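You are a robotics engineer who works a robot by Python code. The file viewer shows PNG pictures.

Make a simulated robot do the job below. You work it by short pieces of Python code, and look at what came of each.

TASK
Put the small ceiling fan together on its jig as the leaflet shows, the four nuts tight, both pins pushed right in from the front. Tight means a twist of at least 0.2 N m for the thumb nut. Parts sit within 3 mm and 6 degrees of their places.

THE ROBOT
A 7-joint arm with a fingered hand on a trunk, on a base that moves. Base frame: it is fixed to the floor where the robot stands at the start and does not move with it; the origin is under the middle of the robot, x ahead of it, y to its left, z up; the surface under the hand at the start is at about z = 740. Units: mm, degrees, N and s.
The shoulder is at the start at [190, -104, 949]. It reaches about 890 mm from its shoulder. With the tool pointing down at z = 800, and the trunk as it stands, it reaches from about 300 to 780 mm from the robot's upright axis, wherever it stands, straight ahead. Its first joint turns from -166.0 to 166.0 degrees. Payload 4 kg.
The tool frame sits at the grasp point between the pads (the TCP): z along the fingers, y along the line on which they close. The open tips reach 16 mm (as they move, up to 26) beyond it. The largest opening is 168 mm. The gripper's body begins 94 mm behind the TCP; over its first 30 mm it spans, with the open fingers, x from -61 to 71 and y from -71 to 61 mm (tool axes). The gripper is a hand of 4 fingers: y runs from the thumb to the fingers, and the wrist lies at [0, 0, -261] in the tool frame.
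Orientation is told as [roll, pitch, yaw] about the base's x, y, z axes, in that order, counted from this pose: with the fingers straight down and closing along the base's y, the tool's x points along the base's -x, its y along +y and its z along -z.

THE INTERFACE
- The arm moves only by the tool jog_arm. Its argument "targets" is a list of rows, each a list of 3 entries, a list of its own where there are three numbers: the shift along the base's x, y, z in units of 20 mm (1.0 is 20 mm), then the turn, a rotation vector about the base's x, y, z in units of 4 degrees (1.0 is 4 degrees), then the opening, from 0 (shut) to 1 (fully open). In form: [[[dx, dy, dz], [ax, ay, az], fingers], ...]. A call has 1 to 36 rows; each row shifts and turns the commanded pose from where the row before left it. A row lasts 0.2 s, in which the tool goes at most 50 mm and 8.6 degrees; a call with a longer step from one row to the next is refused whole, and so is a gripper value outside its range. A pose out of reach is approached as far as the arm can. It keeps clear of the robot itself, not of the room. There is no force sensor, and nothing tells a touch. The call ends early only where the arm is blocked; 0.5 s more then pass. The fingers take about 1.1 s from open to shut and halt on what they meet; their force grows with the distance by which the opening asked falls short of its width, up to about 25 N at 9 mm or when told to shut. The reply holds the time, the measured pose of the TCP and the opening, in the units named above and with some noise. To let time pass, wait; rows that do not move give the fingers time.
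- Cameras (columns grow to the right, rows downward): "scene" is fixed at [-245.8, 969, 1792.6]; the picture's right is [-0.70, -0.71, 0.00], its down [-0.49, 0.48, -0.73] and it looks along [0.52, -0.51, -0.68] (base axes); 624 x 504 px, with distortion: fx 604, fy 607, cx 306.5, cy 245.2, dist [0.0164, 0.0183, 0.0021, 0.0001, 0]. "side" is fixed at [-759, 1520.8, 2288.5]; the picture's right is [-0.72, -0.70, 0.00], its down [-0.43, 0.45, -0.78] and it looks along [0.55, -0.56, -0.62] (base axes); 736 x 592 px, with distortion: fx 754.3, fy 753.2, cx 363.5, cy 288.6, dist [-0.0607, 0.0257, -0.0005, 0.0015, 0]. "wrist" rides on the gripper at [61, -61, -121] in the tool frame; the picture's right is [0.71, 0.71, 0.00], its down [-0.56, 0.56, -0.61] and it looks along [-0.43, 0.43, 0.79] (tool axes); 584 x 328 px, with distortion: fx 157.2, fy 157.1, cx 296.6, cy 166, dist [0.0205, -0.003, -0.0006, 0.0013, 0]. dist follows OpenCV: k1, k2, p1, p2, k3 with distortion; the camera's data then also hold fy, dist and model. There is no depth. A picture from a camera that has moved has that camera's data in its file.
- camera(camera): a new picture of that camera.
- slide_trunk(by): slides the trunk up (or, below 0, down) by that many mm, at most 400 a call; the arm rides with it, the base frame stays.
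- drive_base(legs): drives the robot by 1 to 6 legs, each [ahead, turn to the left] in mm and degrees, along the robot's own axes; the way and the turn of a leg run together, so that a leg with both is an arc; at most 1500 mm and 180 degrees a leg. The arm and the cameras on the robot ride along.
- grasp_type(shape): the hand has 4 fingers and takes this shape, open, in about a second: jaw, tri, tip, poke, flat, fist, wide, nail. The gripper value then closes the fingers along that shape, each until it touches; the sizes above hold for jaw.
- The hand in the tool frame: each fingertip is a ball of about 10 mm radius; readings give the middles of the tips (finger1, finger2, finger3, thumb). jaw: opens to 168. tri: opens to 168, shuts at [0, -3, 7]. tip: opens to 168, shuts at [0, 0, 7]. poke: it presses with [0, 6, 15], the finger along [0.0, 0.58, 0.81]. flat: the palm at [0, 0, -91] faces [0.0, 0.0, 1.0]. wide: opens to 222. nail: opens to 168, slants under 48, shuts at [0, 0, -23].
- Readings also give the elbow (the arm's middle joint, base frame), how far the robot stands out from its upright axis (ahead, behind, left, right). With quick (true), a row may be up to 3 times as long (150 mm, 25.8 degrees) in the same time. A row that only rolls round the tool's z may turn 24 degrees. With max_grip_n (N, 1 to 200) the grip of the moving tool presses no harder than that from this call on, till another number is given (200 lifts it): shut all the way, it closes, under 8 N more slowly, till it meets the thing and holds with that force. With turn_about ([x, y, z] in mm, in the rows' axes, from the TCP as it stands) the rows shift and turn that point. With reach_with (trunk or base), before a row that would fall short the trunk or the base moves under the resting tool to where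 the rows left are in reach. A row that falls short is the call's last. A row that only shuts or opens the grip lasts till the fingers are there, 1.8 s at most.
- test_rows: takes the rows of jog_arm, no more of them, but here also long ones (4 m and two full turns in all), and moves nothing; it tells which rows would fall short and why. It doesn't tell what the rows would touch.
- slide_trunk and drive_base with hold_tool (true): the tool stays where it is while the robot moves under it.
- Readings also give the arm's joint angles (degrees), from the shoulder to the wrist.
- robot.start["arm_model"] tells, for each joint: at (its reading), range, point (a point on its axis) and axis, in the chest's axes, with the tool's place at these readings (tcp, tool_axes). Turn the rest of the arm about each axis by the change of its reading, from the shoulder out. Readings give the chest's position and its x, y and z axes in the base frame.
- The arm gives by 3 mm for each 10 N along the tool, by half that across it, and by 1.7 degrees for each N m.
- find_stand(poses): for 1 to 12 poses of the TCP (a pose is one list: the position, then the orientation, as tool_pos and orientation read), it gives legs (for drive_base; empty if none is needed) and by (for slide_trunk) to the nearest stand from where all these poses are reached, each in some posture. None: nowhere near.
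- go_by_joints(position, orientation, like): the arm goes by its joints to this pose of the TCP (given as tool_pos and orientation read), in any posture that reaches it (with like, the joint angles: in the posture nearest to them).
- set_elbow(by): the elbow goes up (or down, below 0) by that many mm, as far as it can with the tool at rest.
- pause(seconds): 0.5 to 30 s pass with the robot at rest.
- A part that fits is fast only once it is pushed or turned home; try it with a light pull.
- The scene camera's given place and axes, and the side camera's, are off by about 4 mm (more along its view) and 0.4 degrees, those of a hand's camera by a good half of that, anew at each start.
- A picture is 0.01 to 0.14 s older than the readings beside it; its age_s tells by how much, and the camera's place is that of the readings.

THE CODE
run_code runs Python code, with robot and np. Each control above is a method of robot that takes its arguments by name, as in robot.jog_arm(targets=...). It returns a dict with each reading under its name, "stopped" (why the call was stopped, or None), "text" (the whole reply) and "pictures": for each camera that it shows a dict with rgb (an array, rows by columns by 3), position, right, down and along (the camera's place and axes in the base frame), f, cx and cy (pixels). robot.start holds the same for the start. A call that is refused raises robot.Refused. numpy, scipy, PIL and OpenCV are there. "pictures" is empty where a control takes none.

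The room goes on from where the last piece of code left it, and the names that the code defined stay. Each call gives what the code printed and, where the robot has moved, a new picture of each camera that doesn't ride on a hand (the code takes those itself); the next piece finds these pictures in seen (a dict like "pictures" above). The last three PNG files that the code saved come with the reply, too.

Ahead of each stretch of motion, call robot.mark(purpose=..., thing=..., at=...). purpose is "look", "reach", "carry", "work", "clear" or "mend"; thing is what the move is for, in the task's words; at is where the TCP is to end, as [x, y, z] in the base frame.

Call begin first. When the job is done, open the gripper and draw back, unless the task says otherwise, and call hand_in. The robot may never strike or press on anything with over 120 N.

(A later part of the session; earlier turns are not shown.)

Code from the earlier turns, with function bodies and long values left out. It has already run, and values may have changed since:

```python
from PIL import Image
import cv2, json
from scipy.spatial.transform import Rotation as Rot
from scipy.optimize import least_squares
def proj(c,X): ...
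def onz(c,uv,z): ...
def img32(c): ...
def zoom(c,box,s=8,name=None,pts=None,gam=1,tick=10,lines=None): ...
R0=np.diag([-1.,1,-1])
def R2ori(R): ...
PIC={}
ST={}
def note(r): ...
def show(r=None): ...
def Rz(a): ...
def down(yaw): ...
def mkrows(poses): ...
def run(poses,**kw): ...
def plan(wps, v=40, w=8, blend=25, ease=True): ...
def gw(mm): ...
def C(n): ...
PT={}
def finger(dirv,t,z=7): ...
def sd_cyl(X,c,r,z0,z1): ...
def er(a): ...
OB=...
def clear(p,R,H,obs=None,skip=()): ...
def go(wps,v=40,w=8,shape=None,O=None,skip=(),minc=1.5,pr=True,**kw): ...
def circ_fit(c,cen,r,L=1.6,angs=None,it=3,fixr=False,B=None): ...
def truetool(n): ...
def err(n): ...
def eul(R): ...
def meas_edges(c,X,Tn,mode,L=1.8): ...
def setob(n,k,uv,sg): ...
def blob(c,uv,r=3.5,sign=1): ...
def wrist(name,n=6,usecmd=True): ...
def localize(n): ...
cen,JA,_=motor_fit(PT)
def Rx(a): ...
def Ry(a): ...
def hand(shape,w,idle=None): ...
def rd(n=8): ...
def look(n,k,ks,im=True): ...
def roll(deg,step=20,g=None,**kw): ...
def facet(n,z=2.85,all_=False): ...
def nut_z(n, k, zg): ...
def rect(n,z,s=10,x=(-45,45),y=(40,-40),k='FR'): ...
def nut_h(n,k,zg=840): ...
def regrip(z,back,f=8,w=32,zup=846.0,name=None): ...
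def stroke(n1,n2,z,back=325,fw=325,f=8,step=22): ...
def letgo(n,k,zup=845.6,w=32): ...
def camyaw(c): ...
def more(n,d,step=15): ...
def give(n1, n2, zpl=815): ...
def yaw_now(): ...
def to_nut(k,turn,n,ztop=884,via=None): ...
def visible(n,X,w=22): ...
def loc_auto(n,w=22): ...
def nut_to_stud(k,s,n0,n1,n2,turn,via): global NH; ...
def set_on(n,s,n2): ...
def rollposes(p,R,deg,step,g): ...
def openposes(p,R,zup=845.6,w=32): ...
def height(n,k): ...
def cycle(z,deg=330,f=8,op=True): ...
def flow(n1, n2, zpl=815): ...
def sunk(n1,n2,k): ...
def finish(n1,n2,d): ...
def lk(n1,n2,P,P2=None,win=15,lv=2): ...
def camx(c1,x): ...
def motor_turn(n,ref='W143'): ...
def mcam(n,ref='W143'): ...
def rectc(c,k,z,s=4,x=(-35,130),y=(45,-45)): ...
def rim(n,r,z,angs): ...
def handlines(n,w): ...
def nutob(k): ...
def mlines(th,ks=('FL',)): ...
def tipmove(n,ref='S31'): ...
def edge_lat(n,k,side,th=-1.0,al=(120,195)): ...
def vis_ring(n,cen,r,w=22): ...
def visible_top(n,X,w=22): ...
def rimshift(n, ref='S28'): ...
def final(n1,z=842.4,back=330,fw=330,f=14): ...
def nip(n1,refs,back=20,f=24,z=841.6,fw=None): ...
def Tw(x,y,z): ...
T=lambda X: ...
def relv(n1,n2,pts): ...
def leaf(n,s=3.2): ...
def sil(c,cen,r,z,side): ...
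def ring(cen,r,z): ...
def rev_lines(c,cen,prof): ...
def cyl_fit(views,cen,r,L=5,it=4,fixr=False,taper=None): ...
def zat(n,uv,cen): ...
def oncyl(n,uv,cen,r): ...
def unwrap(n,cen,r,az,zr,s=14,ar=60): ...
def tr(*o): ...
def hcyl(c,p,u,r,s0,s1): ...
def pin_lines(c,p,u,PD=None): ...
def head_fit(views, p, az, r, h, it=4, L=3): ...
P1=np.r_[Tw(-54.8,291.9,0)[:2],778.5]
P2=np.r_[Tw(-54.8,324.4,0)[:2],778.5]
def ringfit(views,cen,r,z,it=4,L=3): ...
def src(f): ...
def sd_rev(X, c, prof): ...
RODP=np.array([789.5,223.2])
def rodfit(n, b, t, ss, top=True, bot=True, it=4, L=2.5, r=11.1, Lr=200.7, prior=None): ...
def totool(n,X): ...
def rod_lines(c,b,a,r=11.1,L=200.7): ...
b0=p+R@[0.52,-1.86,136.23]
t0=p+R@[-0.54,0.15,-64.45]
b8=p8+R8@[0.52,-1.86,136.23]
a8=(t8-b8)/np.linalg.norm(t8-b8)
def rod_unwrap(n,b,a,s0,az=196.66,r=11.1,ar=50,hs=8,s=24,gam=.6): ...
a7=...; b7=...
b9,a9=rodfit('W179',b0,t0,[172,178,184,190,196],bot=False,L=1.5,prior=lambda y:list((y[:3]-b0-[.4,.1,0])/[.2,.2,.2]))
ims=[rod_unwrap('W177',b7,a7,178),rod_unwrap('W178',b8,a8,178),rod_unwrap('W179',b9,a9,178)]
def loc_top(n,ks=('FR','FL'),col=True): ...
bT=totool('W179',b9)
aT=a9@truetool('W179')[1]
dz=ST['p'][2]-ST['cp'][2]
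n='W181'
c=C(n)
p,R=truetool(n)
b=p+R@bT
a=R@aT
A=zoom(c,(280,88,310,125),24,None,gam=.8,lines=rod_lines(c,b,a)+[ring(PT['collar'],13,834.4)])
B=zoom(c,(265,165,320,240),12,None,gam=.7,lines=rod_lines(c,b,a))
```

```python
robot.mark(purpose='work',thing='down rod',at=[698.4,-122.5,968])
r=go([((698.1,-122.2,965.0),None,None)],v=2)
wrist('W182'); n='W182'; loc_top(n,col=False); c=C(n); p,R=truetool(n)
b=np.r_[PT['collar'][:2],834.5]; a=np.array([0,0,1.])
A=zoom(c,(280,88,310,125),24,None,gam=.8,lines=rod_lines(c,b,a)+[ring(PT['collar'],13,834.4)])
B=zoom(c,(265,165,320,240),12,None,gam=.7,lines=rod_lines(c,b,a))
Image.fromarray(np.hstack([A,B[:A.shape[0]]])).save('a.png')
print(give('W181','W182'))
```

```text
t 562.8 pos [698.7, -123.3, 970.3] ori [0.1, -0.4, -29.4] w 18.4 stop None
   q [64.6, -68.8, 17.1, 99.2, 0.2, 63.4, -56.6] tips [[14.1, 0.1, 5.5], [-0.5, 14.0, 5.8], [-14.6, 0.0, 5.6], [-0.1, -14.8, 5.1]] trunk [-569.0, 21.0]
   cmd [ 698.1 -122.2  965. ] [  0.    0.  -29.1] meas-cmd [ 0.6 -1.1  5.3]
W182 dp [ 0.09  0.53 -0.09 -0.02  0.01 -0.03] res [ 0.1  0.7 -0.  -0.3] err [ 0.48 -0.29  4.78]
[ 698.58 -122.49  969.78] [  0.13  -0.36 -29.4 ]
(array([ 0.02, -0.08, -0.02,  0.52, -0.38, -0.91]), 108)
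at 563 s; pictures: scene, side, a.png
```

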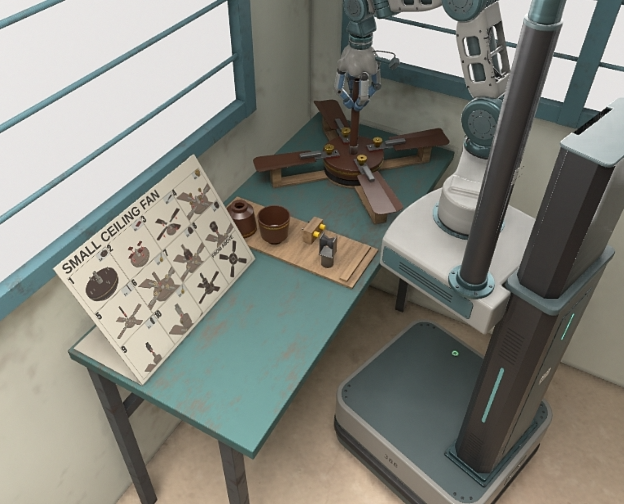

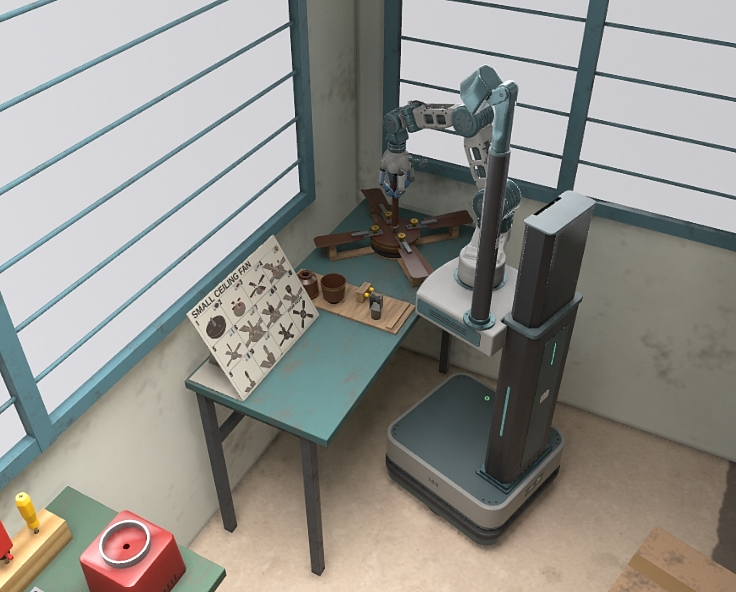

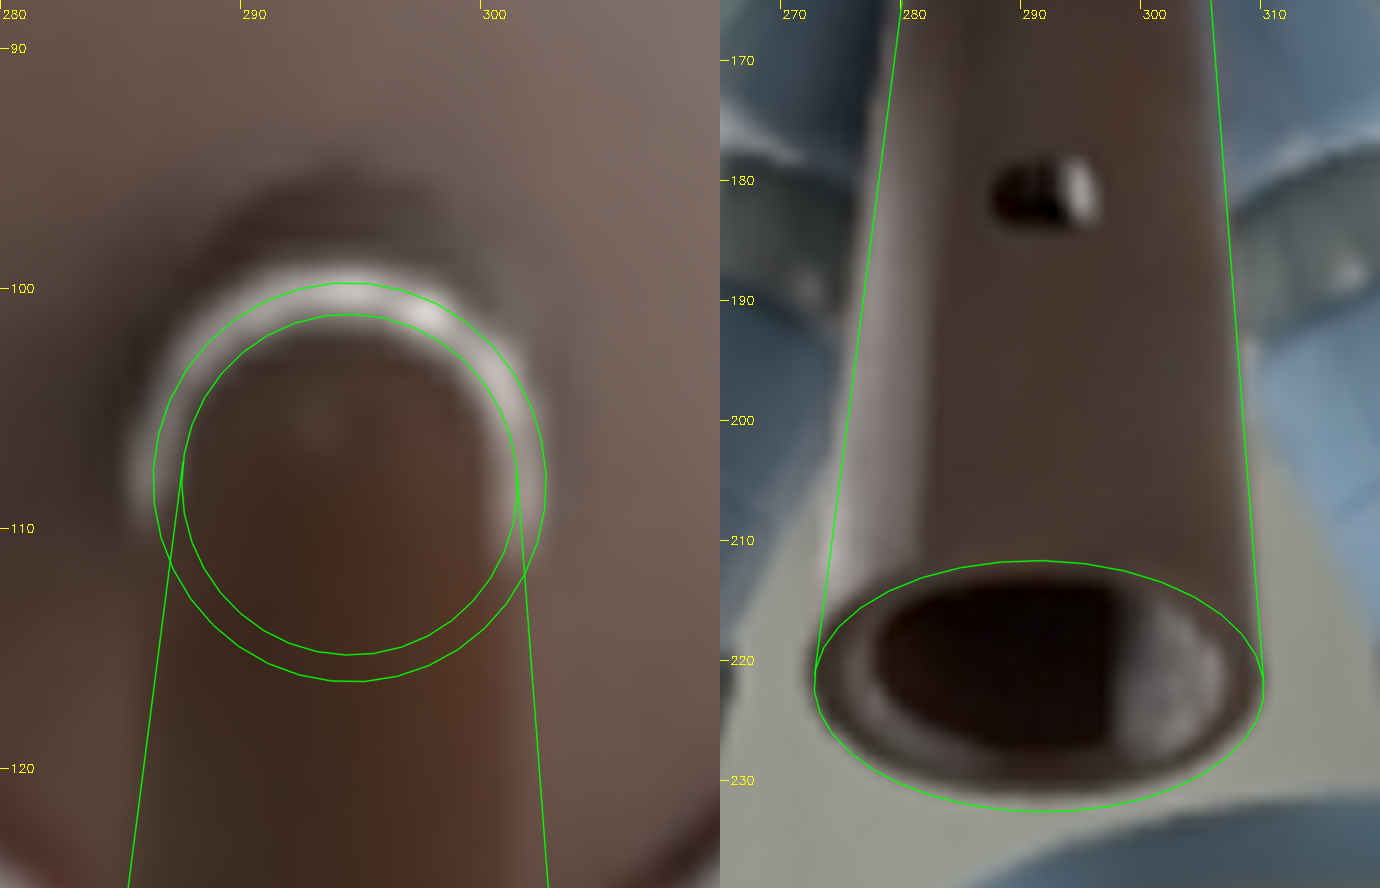

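```python
ims=[]
for n in ['W181','W182']:
    c=C(n)
    a_=circ_fit(c,np.r_[PT['collar'][:2],1034.5],11.1,L=1.5,angs=np.arange(16-100,16+101,10),fixr=True); print(n,'top',a_)
    b=np.r_[PT['collar'][:2],834.0]; t=a_[0]; a=(t-b)/np.linalg.norm(t-b); ims.append(rod_unwrap(n,b,a,178))
    # motor yaw from nuts and dowels
    P={}
    for k in ['FR','FL']: P['N'+k]=circ_fit(c,PT['N'+k],13.0,L=2.5)[0]
    for k in ['FR','FL','BR','BL']: P['d'+k]=onz(c,blob(c,proj(c,PT['d'+k]),2.6,1),820.6)
    P['col']=circ_fit(c,PT['collar'],13.05,L=1.5,angs=np.arange(196-90,196+91,10))[0]
    print({k:T(v)[:2] for k,v in P.items()})
    d=P['NFL']-P['NFR']; print('nut line',np.degrees(np.arctan2(d[1],d[0]))-90)
    d=P['dFL']-P['dFR']; print('front dowels',np.degrees(np.arctan2(d[1],d[0]))-90); d=P['dBL']-P['dBR']; print('back dowels',np.degrees(np.arctan2(d[1],d[0]))-90)
    d=P['dBL']+P['dBR']-P['dFL']-P['dFR']; print('fore-aft',np.degrees(np.arctan2(d[1],d[0])))
Image.fromarray(np.hstack(ims)).save('a.png')
```

```text
W181 top (array([ 696.57, -122.77, 1034.5 ]), 11.1, np.float64(0.1392124490439105))
{'NFR': array([-52.6, -51.6]), 'NFL': array([-51.6,  50. ]), 'dFR': array([-38.5, -37. ]), 'dFL': array([-32.8,  34.8]), 'dBR': array([ 34.4, -38.7]), 'dBL': array([28.3, 42.8]), 'col': array([-1.9, -1.5])}
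nut line 16.086502562880113
front dowels 12.104717060615357
back dowels 20.949018245856067
fore-aft 19.377670938687363
W182 top (array([ 698.74, -123.14, 1034.5 ]), 11.1, np.float64(0.19408082563607848))
{'NFR': array([-52.7, -51.9]), 'NFL': array([-51.4,  50. ]), 'dFR': array([-38.6, -37.4]), 'dFL': array([-32.,  36.]), 'dBR': array([ 35.1, -38.8]), 'dBL': array([36. , 34.7]), 'col': array([-1.1, -1.7])}
nut line 15.961956318226356
front dowels 11.499211396768729
back dowels 15.901649963927866
fore-aft 15.566104700058027
at 563 s; pictures: a.png
```

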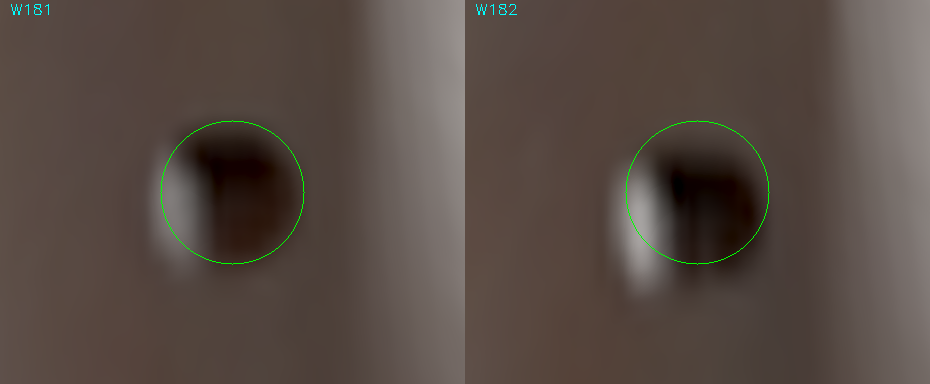

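```python
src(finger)
MC2=Tw(-1.3,-1.3,0)[:2]; print(MC2)
OB['rod']=lambda X:sd_cyl(X,MC2,11.1,834,1035.3)
OB['peg']=lambda X:sd_cyl(X,RODP,9,740,790)
U=er(JA); VY=er(JA+90)
def sd_pin(P):
    def f(X):
        d=X-P; s=d@U; rr=np.linalg.norm(d-s[:,None]*U,axis=1); q=np.c_[rr-6.9,np.abs(s+6)-6]; return np.linalg.norm(np.maximum(q,0),axis=1)+np.minimum(q.max(1),0)
    return f
OB['pin2']=sd_pin(P2)
def Rpin(phi,th,az=JA):
    # phi: roll about the pin axis, wrist toward the table's right; th: pitch about the pinch line, wrist toward the front
    return Rz(az)@Rx(phi)@Ry(-th)@down(0)
R=Rpin(30,10); print('tool z in T',Rz(JA).T@R[:,2],'y',Rz(JA).T@R[:,1],'x',Rz(JA).T@R[:,0])
ST['tobj']=None; ST['held']=None
def tcp_for(Ph,R,s=9.5,zt=6.3,u=U): return Ph-s*u-zt*R[:,2]
print('PICK')
for th in (0,5,8,11):
    for phi in (24,28,32,36):
        R=Rpin(phi,th); p=tcp_for(P1,R); print(th,phi,'open',clear(p,R,hand('tip',22),skip=('table',))[:4],'shut',clear(p,R,hand('tipc',10),skip=('table',))[:3])
print('INSERT')
H1=np.r_[MC2,857.0]-11.1*U
for th in (0,5,8,11):
    for phi in (0,20,28,34,40,46):
        R=Rpin(phi,th); p=tcp_for(H1,R); X=hand('tipa',10); X=X[np.linalg.norm(X[:,:3]-[0,0,6],axis=1)>22]; print(th,phi,clear(p,R,X,skip=('table',))[:4])
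```

```text
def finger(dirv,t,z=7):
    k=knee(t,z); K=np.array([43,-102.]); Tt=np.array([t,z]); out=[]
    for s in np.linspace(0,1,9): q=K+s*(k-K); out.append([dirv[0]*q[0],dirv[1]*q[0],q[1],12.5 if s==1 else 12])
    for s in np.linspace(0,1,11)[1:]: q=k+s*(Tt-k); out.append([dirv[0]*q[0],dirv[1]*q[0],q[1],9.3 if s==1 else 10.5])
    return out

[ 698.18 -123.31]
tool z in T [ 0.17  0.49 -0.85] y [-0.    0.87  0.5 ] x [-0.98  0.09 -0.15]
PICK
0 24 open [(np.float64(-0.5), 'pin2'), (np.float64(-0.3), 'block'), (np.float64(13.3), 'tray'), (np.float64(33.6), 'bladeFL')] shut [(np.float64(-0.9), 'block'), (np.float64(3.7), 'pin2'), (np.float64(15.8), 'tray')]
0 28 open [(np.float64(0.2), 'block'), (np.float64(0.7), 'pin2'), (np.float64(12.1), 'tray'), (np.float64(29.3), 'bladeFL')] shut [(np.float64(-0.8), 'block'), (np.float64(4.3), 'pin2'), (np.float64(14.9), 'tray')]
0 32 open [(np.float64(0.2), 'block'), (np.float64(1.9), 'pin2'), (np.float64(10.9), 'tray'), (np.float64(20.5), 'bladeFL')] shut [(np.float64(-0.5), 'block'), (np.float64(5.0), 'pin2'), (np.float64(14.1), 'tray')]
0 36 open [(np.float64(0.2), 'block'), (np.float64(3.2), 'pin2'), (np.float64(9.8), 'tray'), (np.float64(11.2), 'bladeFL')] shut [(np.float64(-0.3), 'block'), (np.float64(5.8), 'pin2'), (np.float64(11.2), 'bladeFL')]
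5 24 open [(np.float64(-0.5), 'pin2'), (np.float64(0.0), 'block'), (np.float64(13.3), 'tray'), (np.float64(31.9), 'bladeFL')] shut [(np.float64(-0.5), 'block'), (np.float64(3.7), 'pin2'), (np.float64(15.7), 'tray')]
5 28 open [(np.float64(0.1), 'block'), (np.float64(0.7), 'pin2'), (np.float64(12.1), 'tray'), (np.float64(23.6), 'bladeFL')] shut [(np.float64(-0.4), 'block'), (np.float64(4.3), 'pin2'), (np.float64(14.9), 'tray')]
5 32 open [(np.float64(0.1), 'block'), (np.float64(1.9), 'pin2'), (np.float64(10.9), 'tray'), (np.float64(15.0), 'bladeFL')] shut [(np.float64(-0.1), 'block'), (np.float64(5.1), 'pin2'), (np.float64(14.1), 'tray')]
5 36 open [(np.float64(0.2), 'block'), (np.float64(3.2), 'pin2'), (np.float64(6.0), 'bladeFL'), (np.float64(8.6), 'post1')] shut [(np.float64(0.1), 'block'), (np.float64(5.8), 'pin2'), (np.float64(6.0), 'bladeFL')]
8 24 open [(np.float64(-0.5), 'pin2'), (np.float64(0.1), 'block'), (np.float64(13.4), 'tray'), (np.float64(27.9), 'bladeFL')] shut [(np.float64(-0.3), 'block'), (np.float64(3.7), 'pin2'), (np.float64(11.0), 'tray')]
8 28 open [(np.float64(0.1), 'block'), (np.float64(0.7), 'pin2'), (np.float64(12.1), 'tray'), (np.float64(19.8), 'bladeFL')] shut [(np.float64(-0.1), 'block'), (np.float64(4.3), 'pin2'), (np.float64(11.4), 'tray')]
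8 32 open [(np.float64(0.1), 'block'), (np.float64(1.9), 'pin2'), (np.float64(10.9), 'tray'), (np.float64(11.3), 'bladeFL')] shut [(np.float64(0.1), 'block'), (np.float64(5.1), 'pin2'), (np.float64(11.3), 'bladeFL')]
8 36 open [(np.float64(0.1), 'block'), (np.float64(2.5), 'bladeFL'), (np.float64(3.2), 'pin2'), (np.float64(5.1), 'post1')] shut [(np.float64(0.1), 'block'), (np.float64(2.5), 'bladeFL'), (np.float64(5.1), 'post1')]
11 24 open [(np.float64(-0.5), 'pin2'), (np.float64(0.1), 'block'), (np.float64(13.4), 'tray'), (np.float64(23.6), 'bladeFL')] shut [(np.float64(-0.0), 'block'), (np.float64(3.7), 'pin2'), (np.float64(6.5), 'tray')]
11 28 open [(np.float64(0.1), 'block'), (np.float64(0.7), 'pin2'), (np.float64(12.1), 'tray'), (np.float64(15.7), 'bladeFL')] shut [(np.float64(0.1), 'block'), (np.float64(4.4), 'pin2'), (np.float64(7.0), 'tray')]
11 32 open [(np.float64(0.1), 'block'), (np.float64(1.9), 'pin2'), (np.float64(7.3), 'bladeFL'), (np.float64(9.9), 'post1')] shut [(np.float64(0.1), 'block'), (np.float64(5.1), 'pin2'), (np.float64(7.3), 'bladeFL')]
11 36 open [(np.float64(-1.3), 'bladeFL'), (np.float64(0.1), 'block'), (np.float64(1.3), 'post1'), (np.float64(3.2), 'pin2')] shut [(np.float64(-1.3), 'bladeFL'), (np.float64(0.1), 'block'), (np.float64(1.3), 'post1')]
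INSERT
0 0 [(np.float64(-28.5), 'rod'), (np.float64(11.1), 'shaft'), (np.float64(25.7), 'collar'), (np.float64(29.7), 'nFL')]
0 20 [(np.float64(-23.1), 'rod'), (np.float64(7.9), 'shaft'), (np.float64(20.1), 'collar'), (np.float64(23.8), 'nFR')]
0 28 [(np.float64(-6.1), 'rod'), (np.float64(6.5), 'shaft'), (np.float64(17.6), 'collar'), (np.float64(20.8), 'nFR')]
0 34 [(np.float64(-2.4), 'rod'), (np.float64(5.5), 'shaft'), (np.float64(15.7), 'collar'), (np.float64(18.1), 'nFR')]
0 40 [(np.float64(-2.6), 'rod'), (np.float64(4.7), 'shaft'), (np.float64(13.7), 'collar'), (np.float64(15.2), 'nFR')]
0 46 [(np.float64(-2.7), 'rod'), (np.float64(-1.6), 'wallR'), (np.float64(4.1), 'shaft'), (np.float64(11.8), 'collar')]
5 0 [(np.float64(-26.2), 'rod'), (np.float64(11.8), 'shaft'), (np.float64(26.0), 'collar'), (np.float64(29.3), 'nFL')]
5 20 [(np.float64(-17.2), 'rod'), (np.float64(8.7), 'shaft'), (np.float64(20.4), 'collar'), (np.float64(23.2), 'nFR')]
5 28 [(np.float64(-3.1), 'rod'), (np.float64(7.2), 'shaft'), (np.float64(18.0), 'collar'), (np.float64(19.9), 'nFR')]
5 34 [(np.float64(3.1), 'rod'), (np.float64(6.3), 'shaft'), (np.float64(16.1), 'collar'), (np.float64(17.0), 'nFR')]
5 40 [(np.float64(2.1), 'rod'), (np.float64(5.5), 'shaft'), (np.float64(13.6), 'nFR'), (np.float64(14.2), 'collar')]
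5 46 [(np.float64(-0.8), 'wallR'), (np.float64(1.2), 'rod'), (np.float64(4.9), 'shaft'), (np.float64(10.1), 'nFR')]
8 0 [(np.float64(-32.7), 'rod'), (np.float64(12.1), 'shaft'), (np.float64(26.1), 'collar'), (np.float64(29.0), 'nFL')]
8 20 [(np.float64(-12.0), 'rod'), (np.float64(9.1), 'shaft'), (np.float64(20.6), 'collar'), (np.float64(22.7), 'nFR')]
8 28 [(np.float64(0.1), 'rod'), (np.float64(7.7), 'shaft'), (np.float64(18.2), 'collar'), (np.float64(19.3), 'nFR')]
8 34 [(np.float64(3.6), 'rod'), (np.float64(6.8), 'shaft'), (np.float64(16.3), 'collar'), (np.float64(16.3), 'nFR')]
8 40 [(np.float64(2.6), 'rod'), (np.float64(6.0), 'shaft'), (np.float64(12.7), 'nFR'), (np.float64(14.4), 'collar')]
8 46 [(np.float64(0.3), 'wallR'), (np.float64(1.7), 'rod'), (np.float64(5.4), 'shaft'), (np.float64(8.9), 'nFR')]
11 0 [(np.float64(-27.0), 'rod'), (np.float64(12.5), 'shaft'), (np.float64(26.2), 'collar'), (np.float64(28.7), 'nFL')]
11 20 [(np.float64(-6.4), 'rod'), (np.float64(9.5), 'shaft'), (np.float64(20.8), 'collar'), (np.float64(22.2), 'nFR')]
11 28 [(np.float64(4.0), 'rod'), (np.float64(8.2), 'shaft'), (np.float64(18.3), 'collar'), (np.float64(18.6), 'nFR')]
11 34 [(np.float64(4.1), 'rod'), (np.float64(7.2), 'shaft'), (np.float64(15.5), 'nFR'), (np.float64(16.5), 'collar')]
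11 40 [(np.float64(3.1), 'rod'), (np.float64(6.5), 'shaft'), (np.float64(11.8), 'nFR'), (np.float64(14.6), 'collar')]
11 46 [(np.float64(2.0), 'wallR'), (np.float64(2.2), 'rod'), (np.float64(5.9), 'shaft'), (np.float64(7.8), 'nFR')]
at 563 s; pictures: none, as the robot has not moved
```

```python
robot.mark(purpose='clear',thing='down rod',at=[698.2,-122.4,1058])
p=ST['cp'].copy(); R=ST['cR'].copy()
ps=[(p+[0,0,2],R,0.0),(p+[0,0,4],R,gw(20)),(p+[0,0,4],R,gw(44)),(p+[0,0,8],R,gw(50)),(p+[0,0,25],R,gw(52)),(p+[0,0,50],R,gw(56)),(p+[0,0,75],R,gw(60)),(p+[0,0,93],R,gw(64))]
r=run(ps); show()
wrist('W183'); n='W183'; c=C(n)
zoom(c,(236,40,356,200),6,'a.png',gam=.7,lines=rod_lines(c,np.r_[MC2,834.2],np.array([0,0,1.])))
print('INSERT, rolled left')
for th in (8,):
    for phi in (-28,-32,-36,-40,-46):
        R=Rpin(phi,th); p=tcp_for(H1,R); X=hand('tipa',10); X=X[np.linalg.norm(X[:,:3]-[0,0,6],axis=1)>22]; print(th,phi,[(float(a),b) for a,b in clear(p,R,X,skip=('table',))[:5]])
```

```text
t 565.5 pos [696.3, -121.9, 1057.6] ori [0.0, -0.2, -29.4] w 65.1 stop None
   q [60.4, -63.9, 10.6, 89.8, 0.5, 79.4, -57.5] tips [[40.6, 0.0, 7.4], [0.0, 41.6, 6.3], [-40.7, -0.1, 6.7], [0.1, -41.8, 5.7]] trunk [-569.0, 21.0]
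   cmd [ 698.1 -122.2 1058. ] [  0.    0.  -29.1] meas-cmd [-1.8  0.3 -0.4]
INSERT, rolled left
8 -28 [(0.1, 'rod'), (8.0, 'shaft'), (17.8, 'collar'), (18.8, 'nFL'), (29.6, 'bladeFL')]
8 -32 [(3.9, 'rod'), (7.4, 'shaft'), (16.6, 'collar'), (16.7, 'nFL'), (28.0, 'bladeFL')]
8 -36 [(3.2, 'rod'), (6.8, 'shaft'), (14.6, 'nFL'), (15.3, 'collar'), (26.5, 'bladeFL')]
8 -40 [(2.6, 'rod'), (6.2, 'shaft'), (12.1, 'nFL'), (14.0, 'collar'), (25.1, 'bladeFL')]
8 -46 [(1.7, 'rod'), (5.6, 'shaft'), (8.2, 'nFL'), (12.1, 'collar'), (22.5, 'stud1')]
at 566 s; pictures: scene, side, a.png
```

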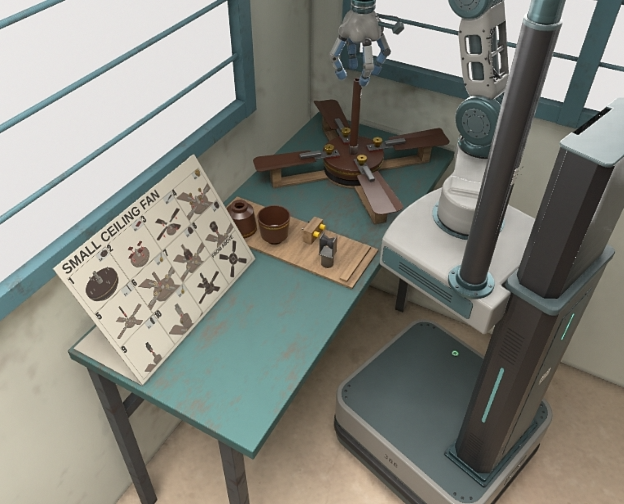

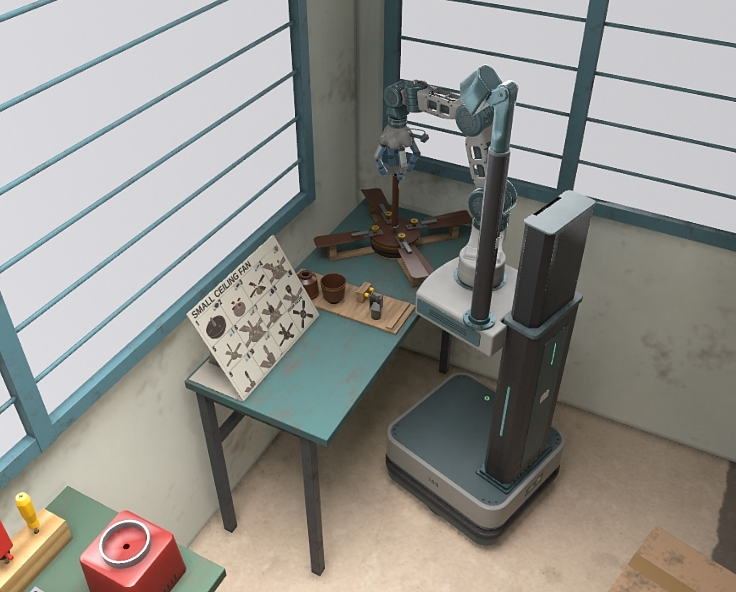

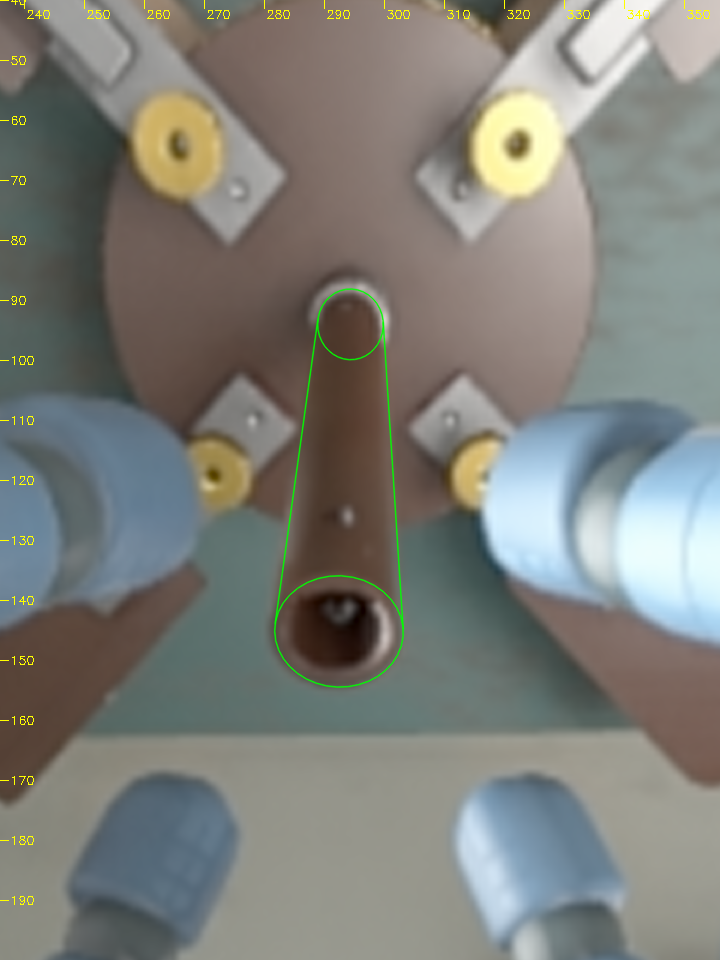

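```python
Rk=Rpin(30,8); pk=tcp_for(P1,Rk,s=9.6); print(pk,T(pk),R2ori(Rk))
robot.mark(purpose='reach',thing='first yellow pin',at=[float(x) for x in pk])
hov=pk-32*Rk[:,2]-3*U
wp=[(Tw(-20,70,1050),Rz(12)@ST['cR'],gw(130)),(Tw(-70,230,900),Rpin(20,6),gw(40)),(hov-25*Rk[:,2],Rk,gw(26)),(hov,Rk,gw(24))]
ST['g']=1.0
P=plan(wp,v=np.array([40,40,30,15])/4,w=2); o={}
for p,R,g in P:
    for v_,k in clear(p,R,hand('tip',g*168),skip=('table',))[:3]: o[k]=min(o.get(k,999),float(v_))
print(sorted(o.items(),key=lambda x:x[1])[:7])
print(robot.test_rows(targets=mkrows(plan(wp+[(pk,Rk,None)],v=[40,40,30,15,15],w=8.4)))['text'])
if min(o.values())>8:
    note(robot.grasp_type(shape='tip')); ST['g']=1.0
    r=go(wp,v=[40,40,30,15],w=8.4,max_grip_n=14)
    wrist('W184'); n='W184'; c=C(n)
    zoom(c,(236,90,356,200),9,'a.png',gam=.7,lines=pin_lines(c,P1,U)+pin_lines(c,P2,U))
    Image.fromarray(PIC[n]['rgb']).resize((1168,656),Image.BICUBIC).save('b.png')
```

```text
[553.74 136.26 783.9 ] [-65.3 288.8 783.9] [30.24 -6.92 12.64]
[('block', 18.6), ('bladeFL', 24.6), ('pin2', 31.9), ('rod', 40.9), ('post1', 59.8), ('nFL', 109.8), ('shaft', 127.5)]
every row is in reach
fingertips at the last pose, as now bent (base frame): [[513.0, 131.0, 774.0], [543.0, 173.0, 800.0], [593.0, 148.0, 785.0], [563.0, 104.0, 758.0]]
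t 569.6 pos [549.2, 119.0, 811.6] ori [30.2, -7.3, 12.4] w 24.9 stop None
   q [65.3, -87.4, 29.6, 134.4, -28.6, 2.9, -77.6] tips [[122.4, -0.3, -11.1], [1.0, 19.3, 5.5], [-123.2, -0.6, -11.9], [-0.4, -21.6, 6.3]] trunk [-569.0, 21.0]
   cmd [551.14 118.95 811.35] [30.24 -6.92 12.64] meas-cmd [-1.94  0.05  0.25]
at 570 s; pictures: scene, side, a.png, b.png
```

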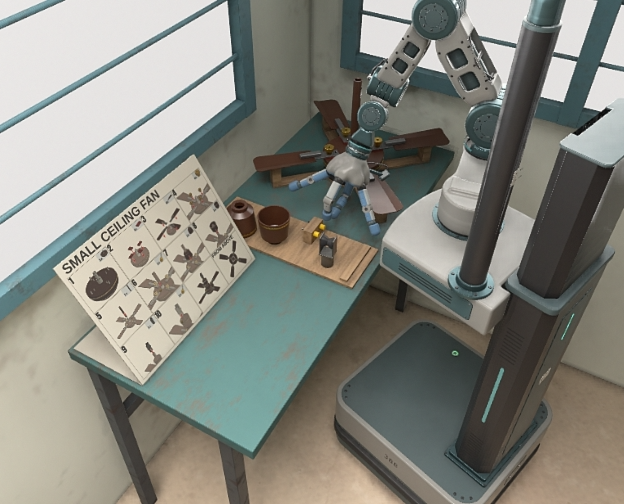

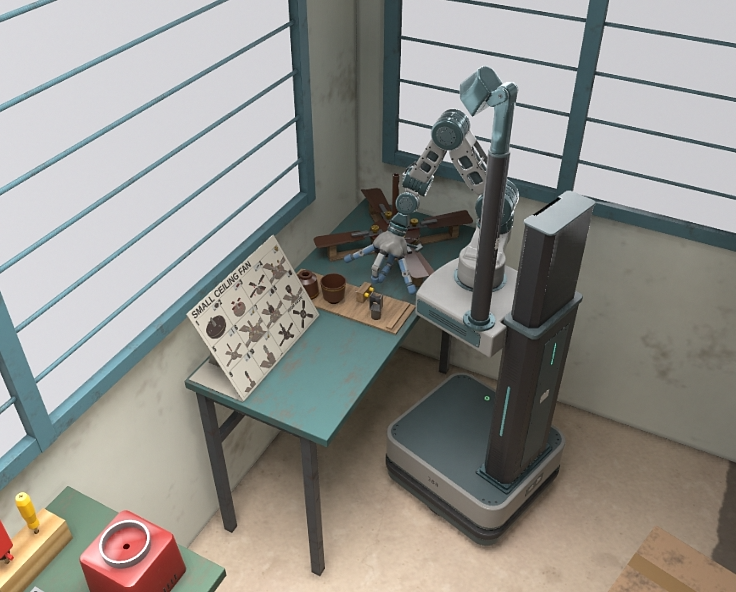

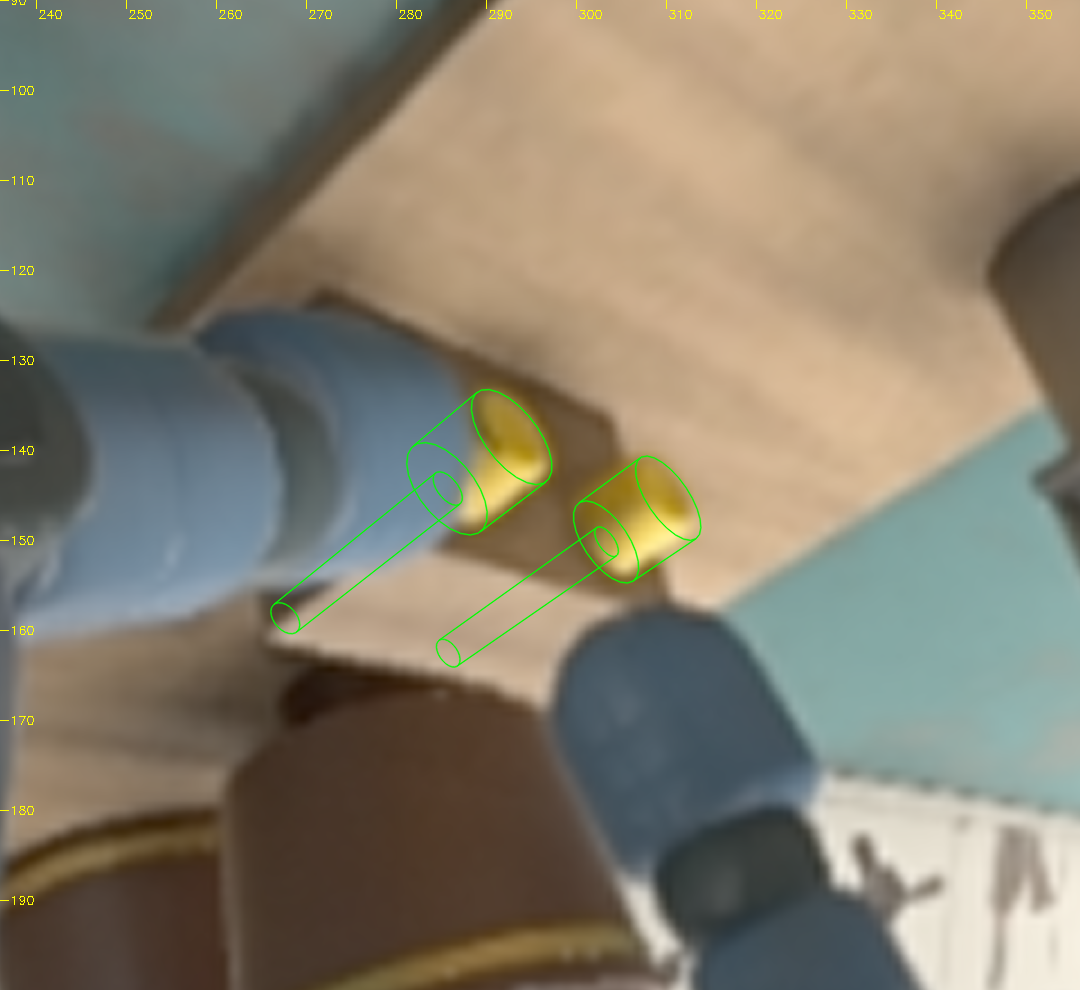

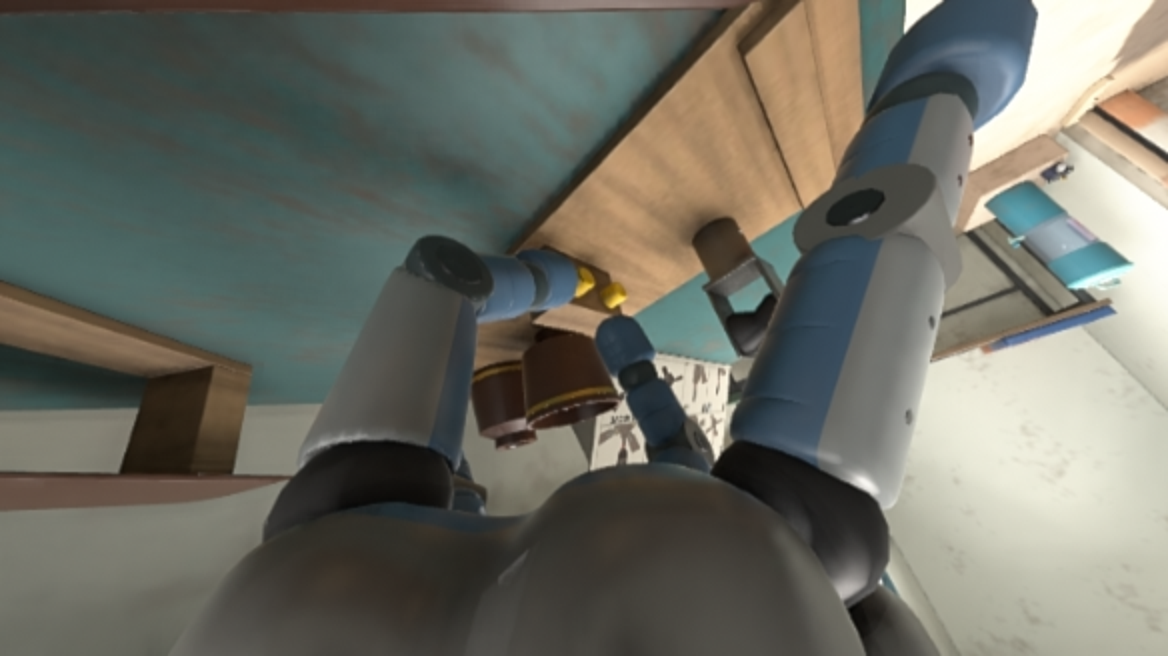

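```python
n='W184'; c=C(n)
print(truetool(n)[0],err(n),eul(truetool(n)[1]@Rk.T))
# yellow masks against the model
def yellow(c,box,s=8):
    a=zoom(c,box,s,None,tick=0).astype(float); return np.clip(((a[...,0]+a[...,1])/2-a[...,2])/(a.sum(2)/3+20),0,2)
def head_sil(c,P,u=U,r=6.9,h=12.):
    L=hcyl(c,P,u,r,-h,0); return proj(c,np.vstack(L[:2]))
from scipy.spatial import ConvexHull
def hull_edges(c,P,u=U,r=6.9,h=12.,keep=None,L=1.6):
    L_=hcyl(c,P,u,r,-h,0); X=np.vstack([L_[0][:-1],L_[1][:-1]]); uv=proj(c,X); H=ConvexHull(uv).vertices; out=[]
    for i in range(len(H)):
        a,b=X[H[i]],X[H[(i+1)%len(H)]]; m=max(1,int(np.linalg.norm(uv[H[i]]-uv[H[(i+1)%len(H)]])/1.2))
        for f in (np.arange(m)+.5)/m: out.append((a+f*(b-a),(b-a)/np.linalg.norm(b-a)))
    X=np.array([o[0] for o in out]); Tn=np.array([o[1] for o in out])
    if keep is not None: k=keep(proj(c,X)); X,Tn=X[k],Tn[k]
    q,nn=meas_edges(c,X,Tn,['grad']*len(X),L); return X,q,nn
def shift_px(c,P,keep=None,**kw):
    X,q,nn=hull_edges(c,P,keep=keep,**kw); d=((q-proj(c,X))*nn).sum(1); cen=proj(c,P-6*kw.get('u',U)); sg=np.sign(((proj(c,X)-cen)*nn).sum(1))
    s=least_squares(lambda x:nn@x[:2]+sg*x[2]-d,np.zeros(3),loss='soft_l1',f_scale=.2); return s.x.round(2),len(X),round(np.median(np.abs(s.fun)),2)
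print('pin2',shift_px(c,P2)); print('pin1',shift_px(c,P1,keep=lambda uv:uv[:,0]>288.5))
for d,nm in ((U,'u'),(VY,'v'),(np.array([0,0,1.]),'z')): print(nm,proj(c,P1-6*U+d)-proj(c,P1-6*U))
zoom(c,(278,126,320,162),24,'a.png',gam=.8,lines=hcyl(c,P1,U,6.9,-12,0)+hcyl(c,P2,U,6.9,-12,0))
zoom(c,(278,126,320,162),24,'b.png',gam=.8)
```

```text
[550.34 119.39 811.79] [-0.79  0.44  0.45] [ 0.06 -0.36 -0.14]
pin2 (array([-0.36, -0.78, -0.34]), 38, np.float64(0.16))
pin1 (array([ 0.53, -0.65, -0.72]), 21, np.float64(0.11))
u [-0.6   0.48]
v [0.61 0.22]
z [0.22 0.72]
at 570 s; pictures: a.png, b.png
```

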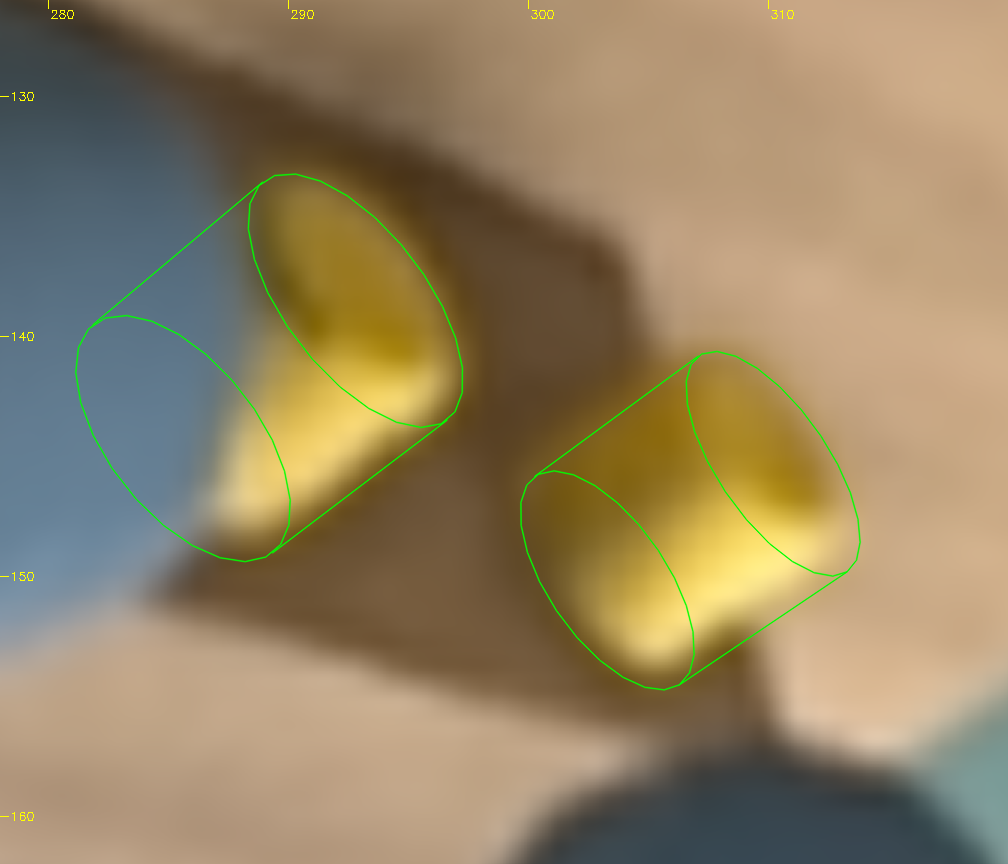

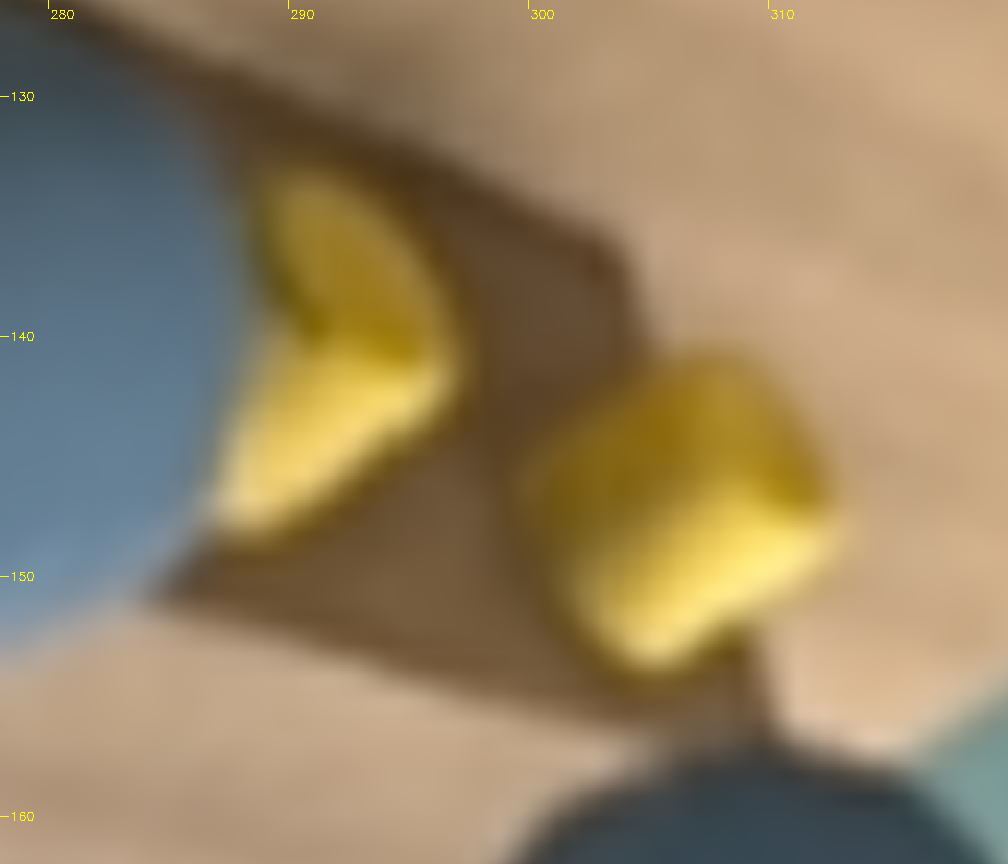

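```python
e=err('W184')+np.array([0,0,1.0])
Rc_=Rot.from_rotvec(np.radians([0,.3,.1])).as_matrix()@Rk
pk2=tcp_for(P1,Rk,s=10.0,zt=6.2)-e
r=go([(pk2-8*Rk[:,2]-1*U,Rc_,None),(pk2,None,None)],v=[10,5])
wrist('W185'); n='W185'; c=C(n)
print(truetool(n)[0],err(n),eul(truetool(n)[1]@Rk.T))
print('pin2',shift_px(c,P2)); print('pin1',shift_px(c,P1))
print('head in tool',totool(n,P1-9.6*U))
zoom(c,(256,120,340,200),12,'a.png',gam=.8,lines=pin_lines(c,P1,U)+hcyl(c,P2,U,6.9,-12,0))
zoom(c,(256,120,340,200),12,'b.png',gam=.8)
```

```text
t 571.3 pos [554.0, 134.8, 780.9] ori [30.7, -7.0, 12.5] w 24.8 stop None
   q [62.7, -87.1, 37.0, 131.6, -28.5, -2.0, -77.6] tips [[123.8, 0.4, -13.0], [-0.9, 20.5, 5.8], [-124.4, 0.0, -11.6], [-0.1, -21.8, 7.8]] trunk [-569.0, 21.0]
   cmd [554.15 135.75 782.37] [30.31 -6.63 12.73] meas-cmd [-0.15 -0.95 -1.47]
[554.25 135.42 781.76] [ 0.11 -0.33 -0.61] [ 0.35  0.02 -0.04]
pin2 (array([-0.18, -0.18,  0.42]), 40, np.float64(0.38))
pin1 (array([-0.06, -1.43, -0.28]), 40, np.float64(0.18))
head in tool [0.07 1.86 4.91]
at 571 s; pictures: scene, side, a.png, b.png
```

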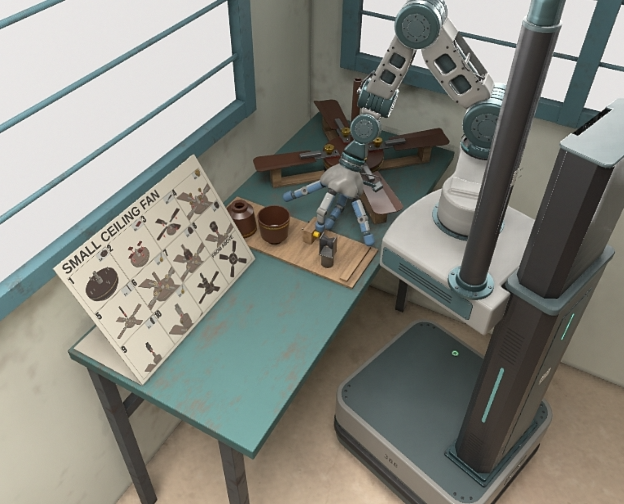

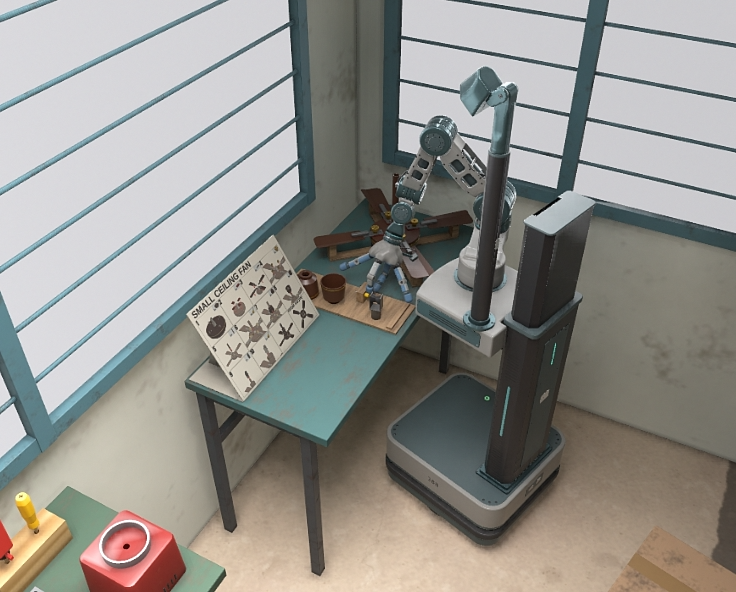

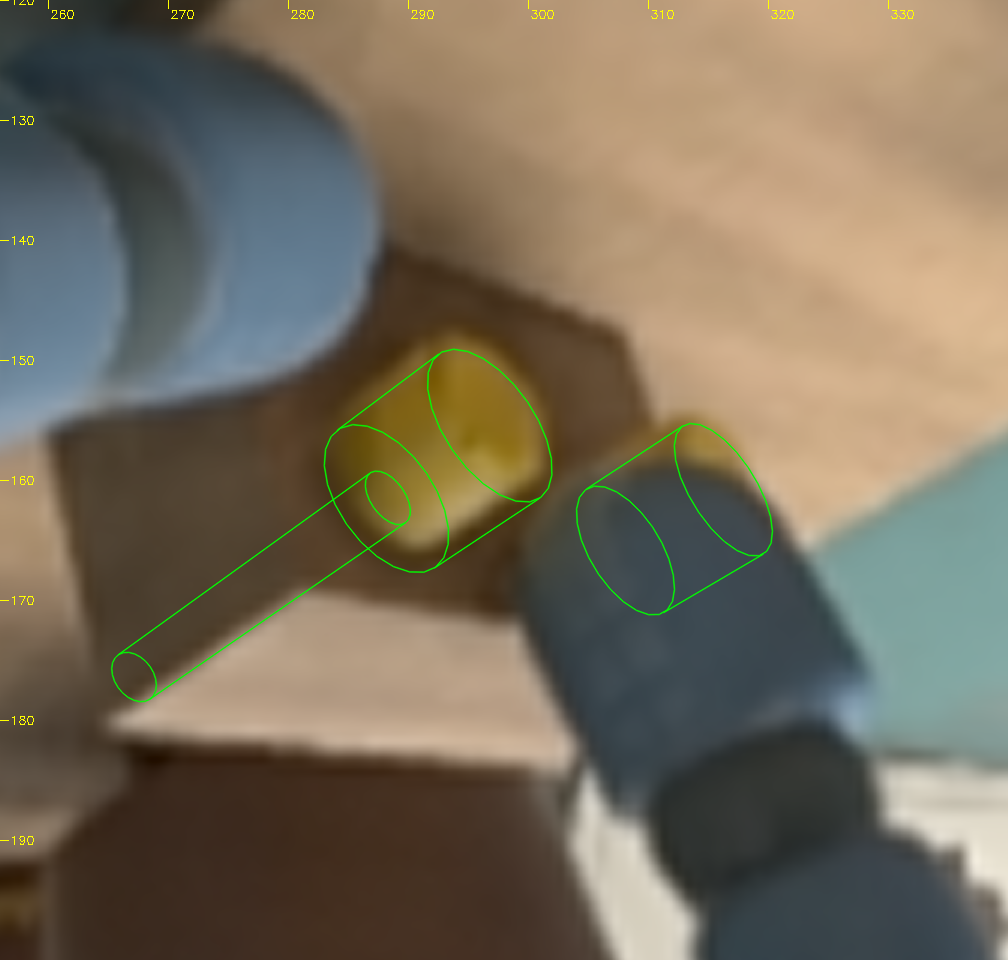

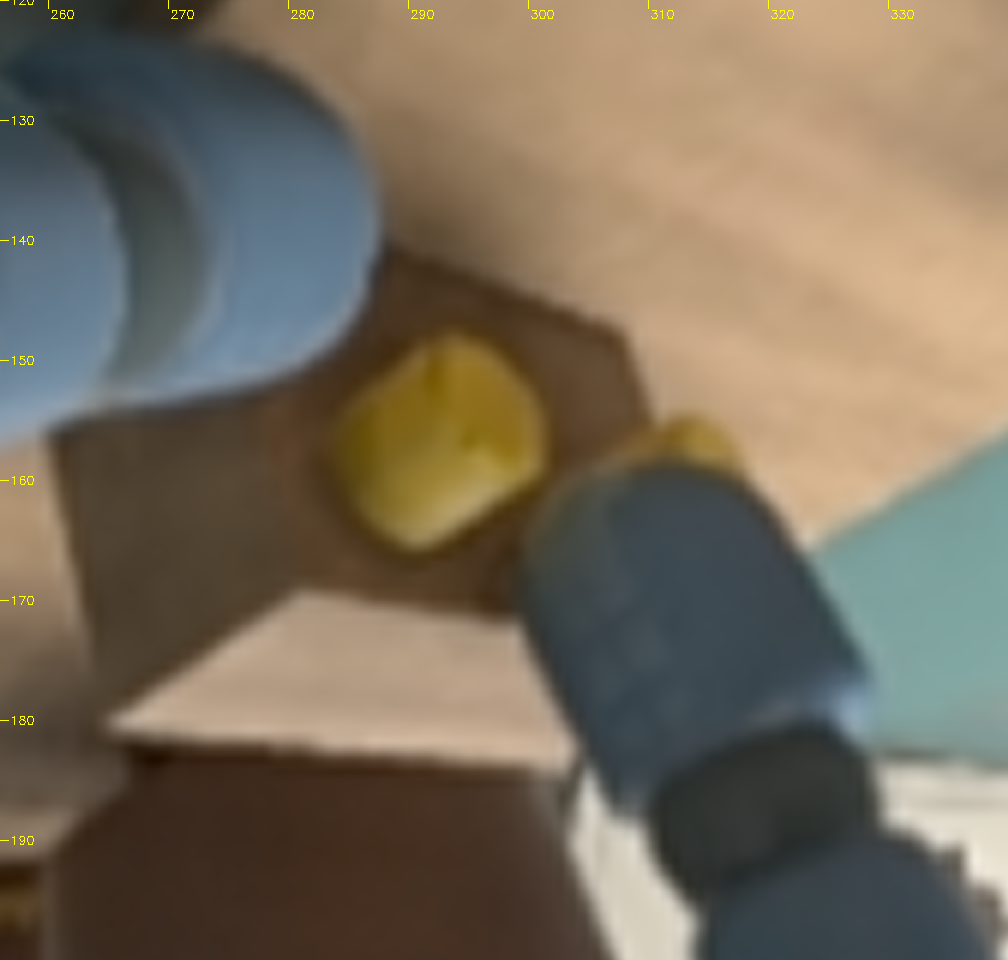

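```python
R=ST['cR'].copy(); p=ST['cp']+0.8*R[:,1]-0.3*U
r=run([(p,R,gw(20)),(p,R,0.0),(p,R,0.0),(p,R,0.0),(p,R,0.0),(p,R,0.0)],max_grip_n=18); show()
wrist('W186'); n='W186'; c=C(n)
print(truetool(n)[0],err(n),eul(truetool(n)[1]@Rk.T))
zoom(c,(256,120,340,200),12,'a.png',gam=.8,lines=pin_lines(c,P1-[0,0,1.5],U))
zoom(c,(256,120,340,200),12,'b.png',gam=.8)
```

```text
t 573.4 pos [554.1, 135.9, 781.0] ori [30.8, -7.0, 12.5] w 20.1 stop None
   q [62.7, -87.2, 36.9, 131.7, -28.5, -2.1, -77.4] tips [[99.7, -0.1, 3.8], [0.2, 12.4, 2.9], [-99.0, 0.0, 4.2], [0.1, -11.8, 2.5]] trunk [-569.0, 21.0]
   cmd [553.66 136.33 782.77] [30.31 -6.63 12.73] meas-cmd [ 0.44 -0.43 -1.77]
[553.95 136.13 782.11] [ 0.29 -0.2  -0.66] [ 0.41  0.07 -0.11]
at 573 s; pictures: scene, side, a.png, b.png
```

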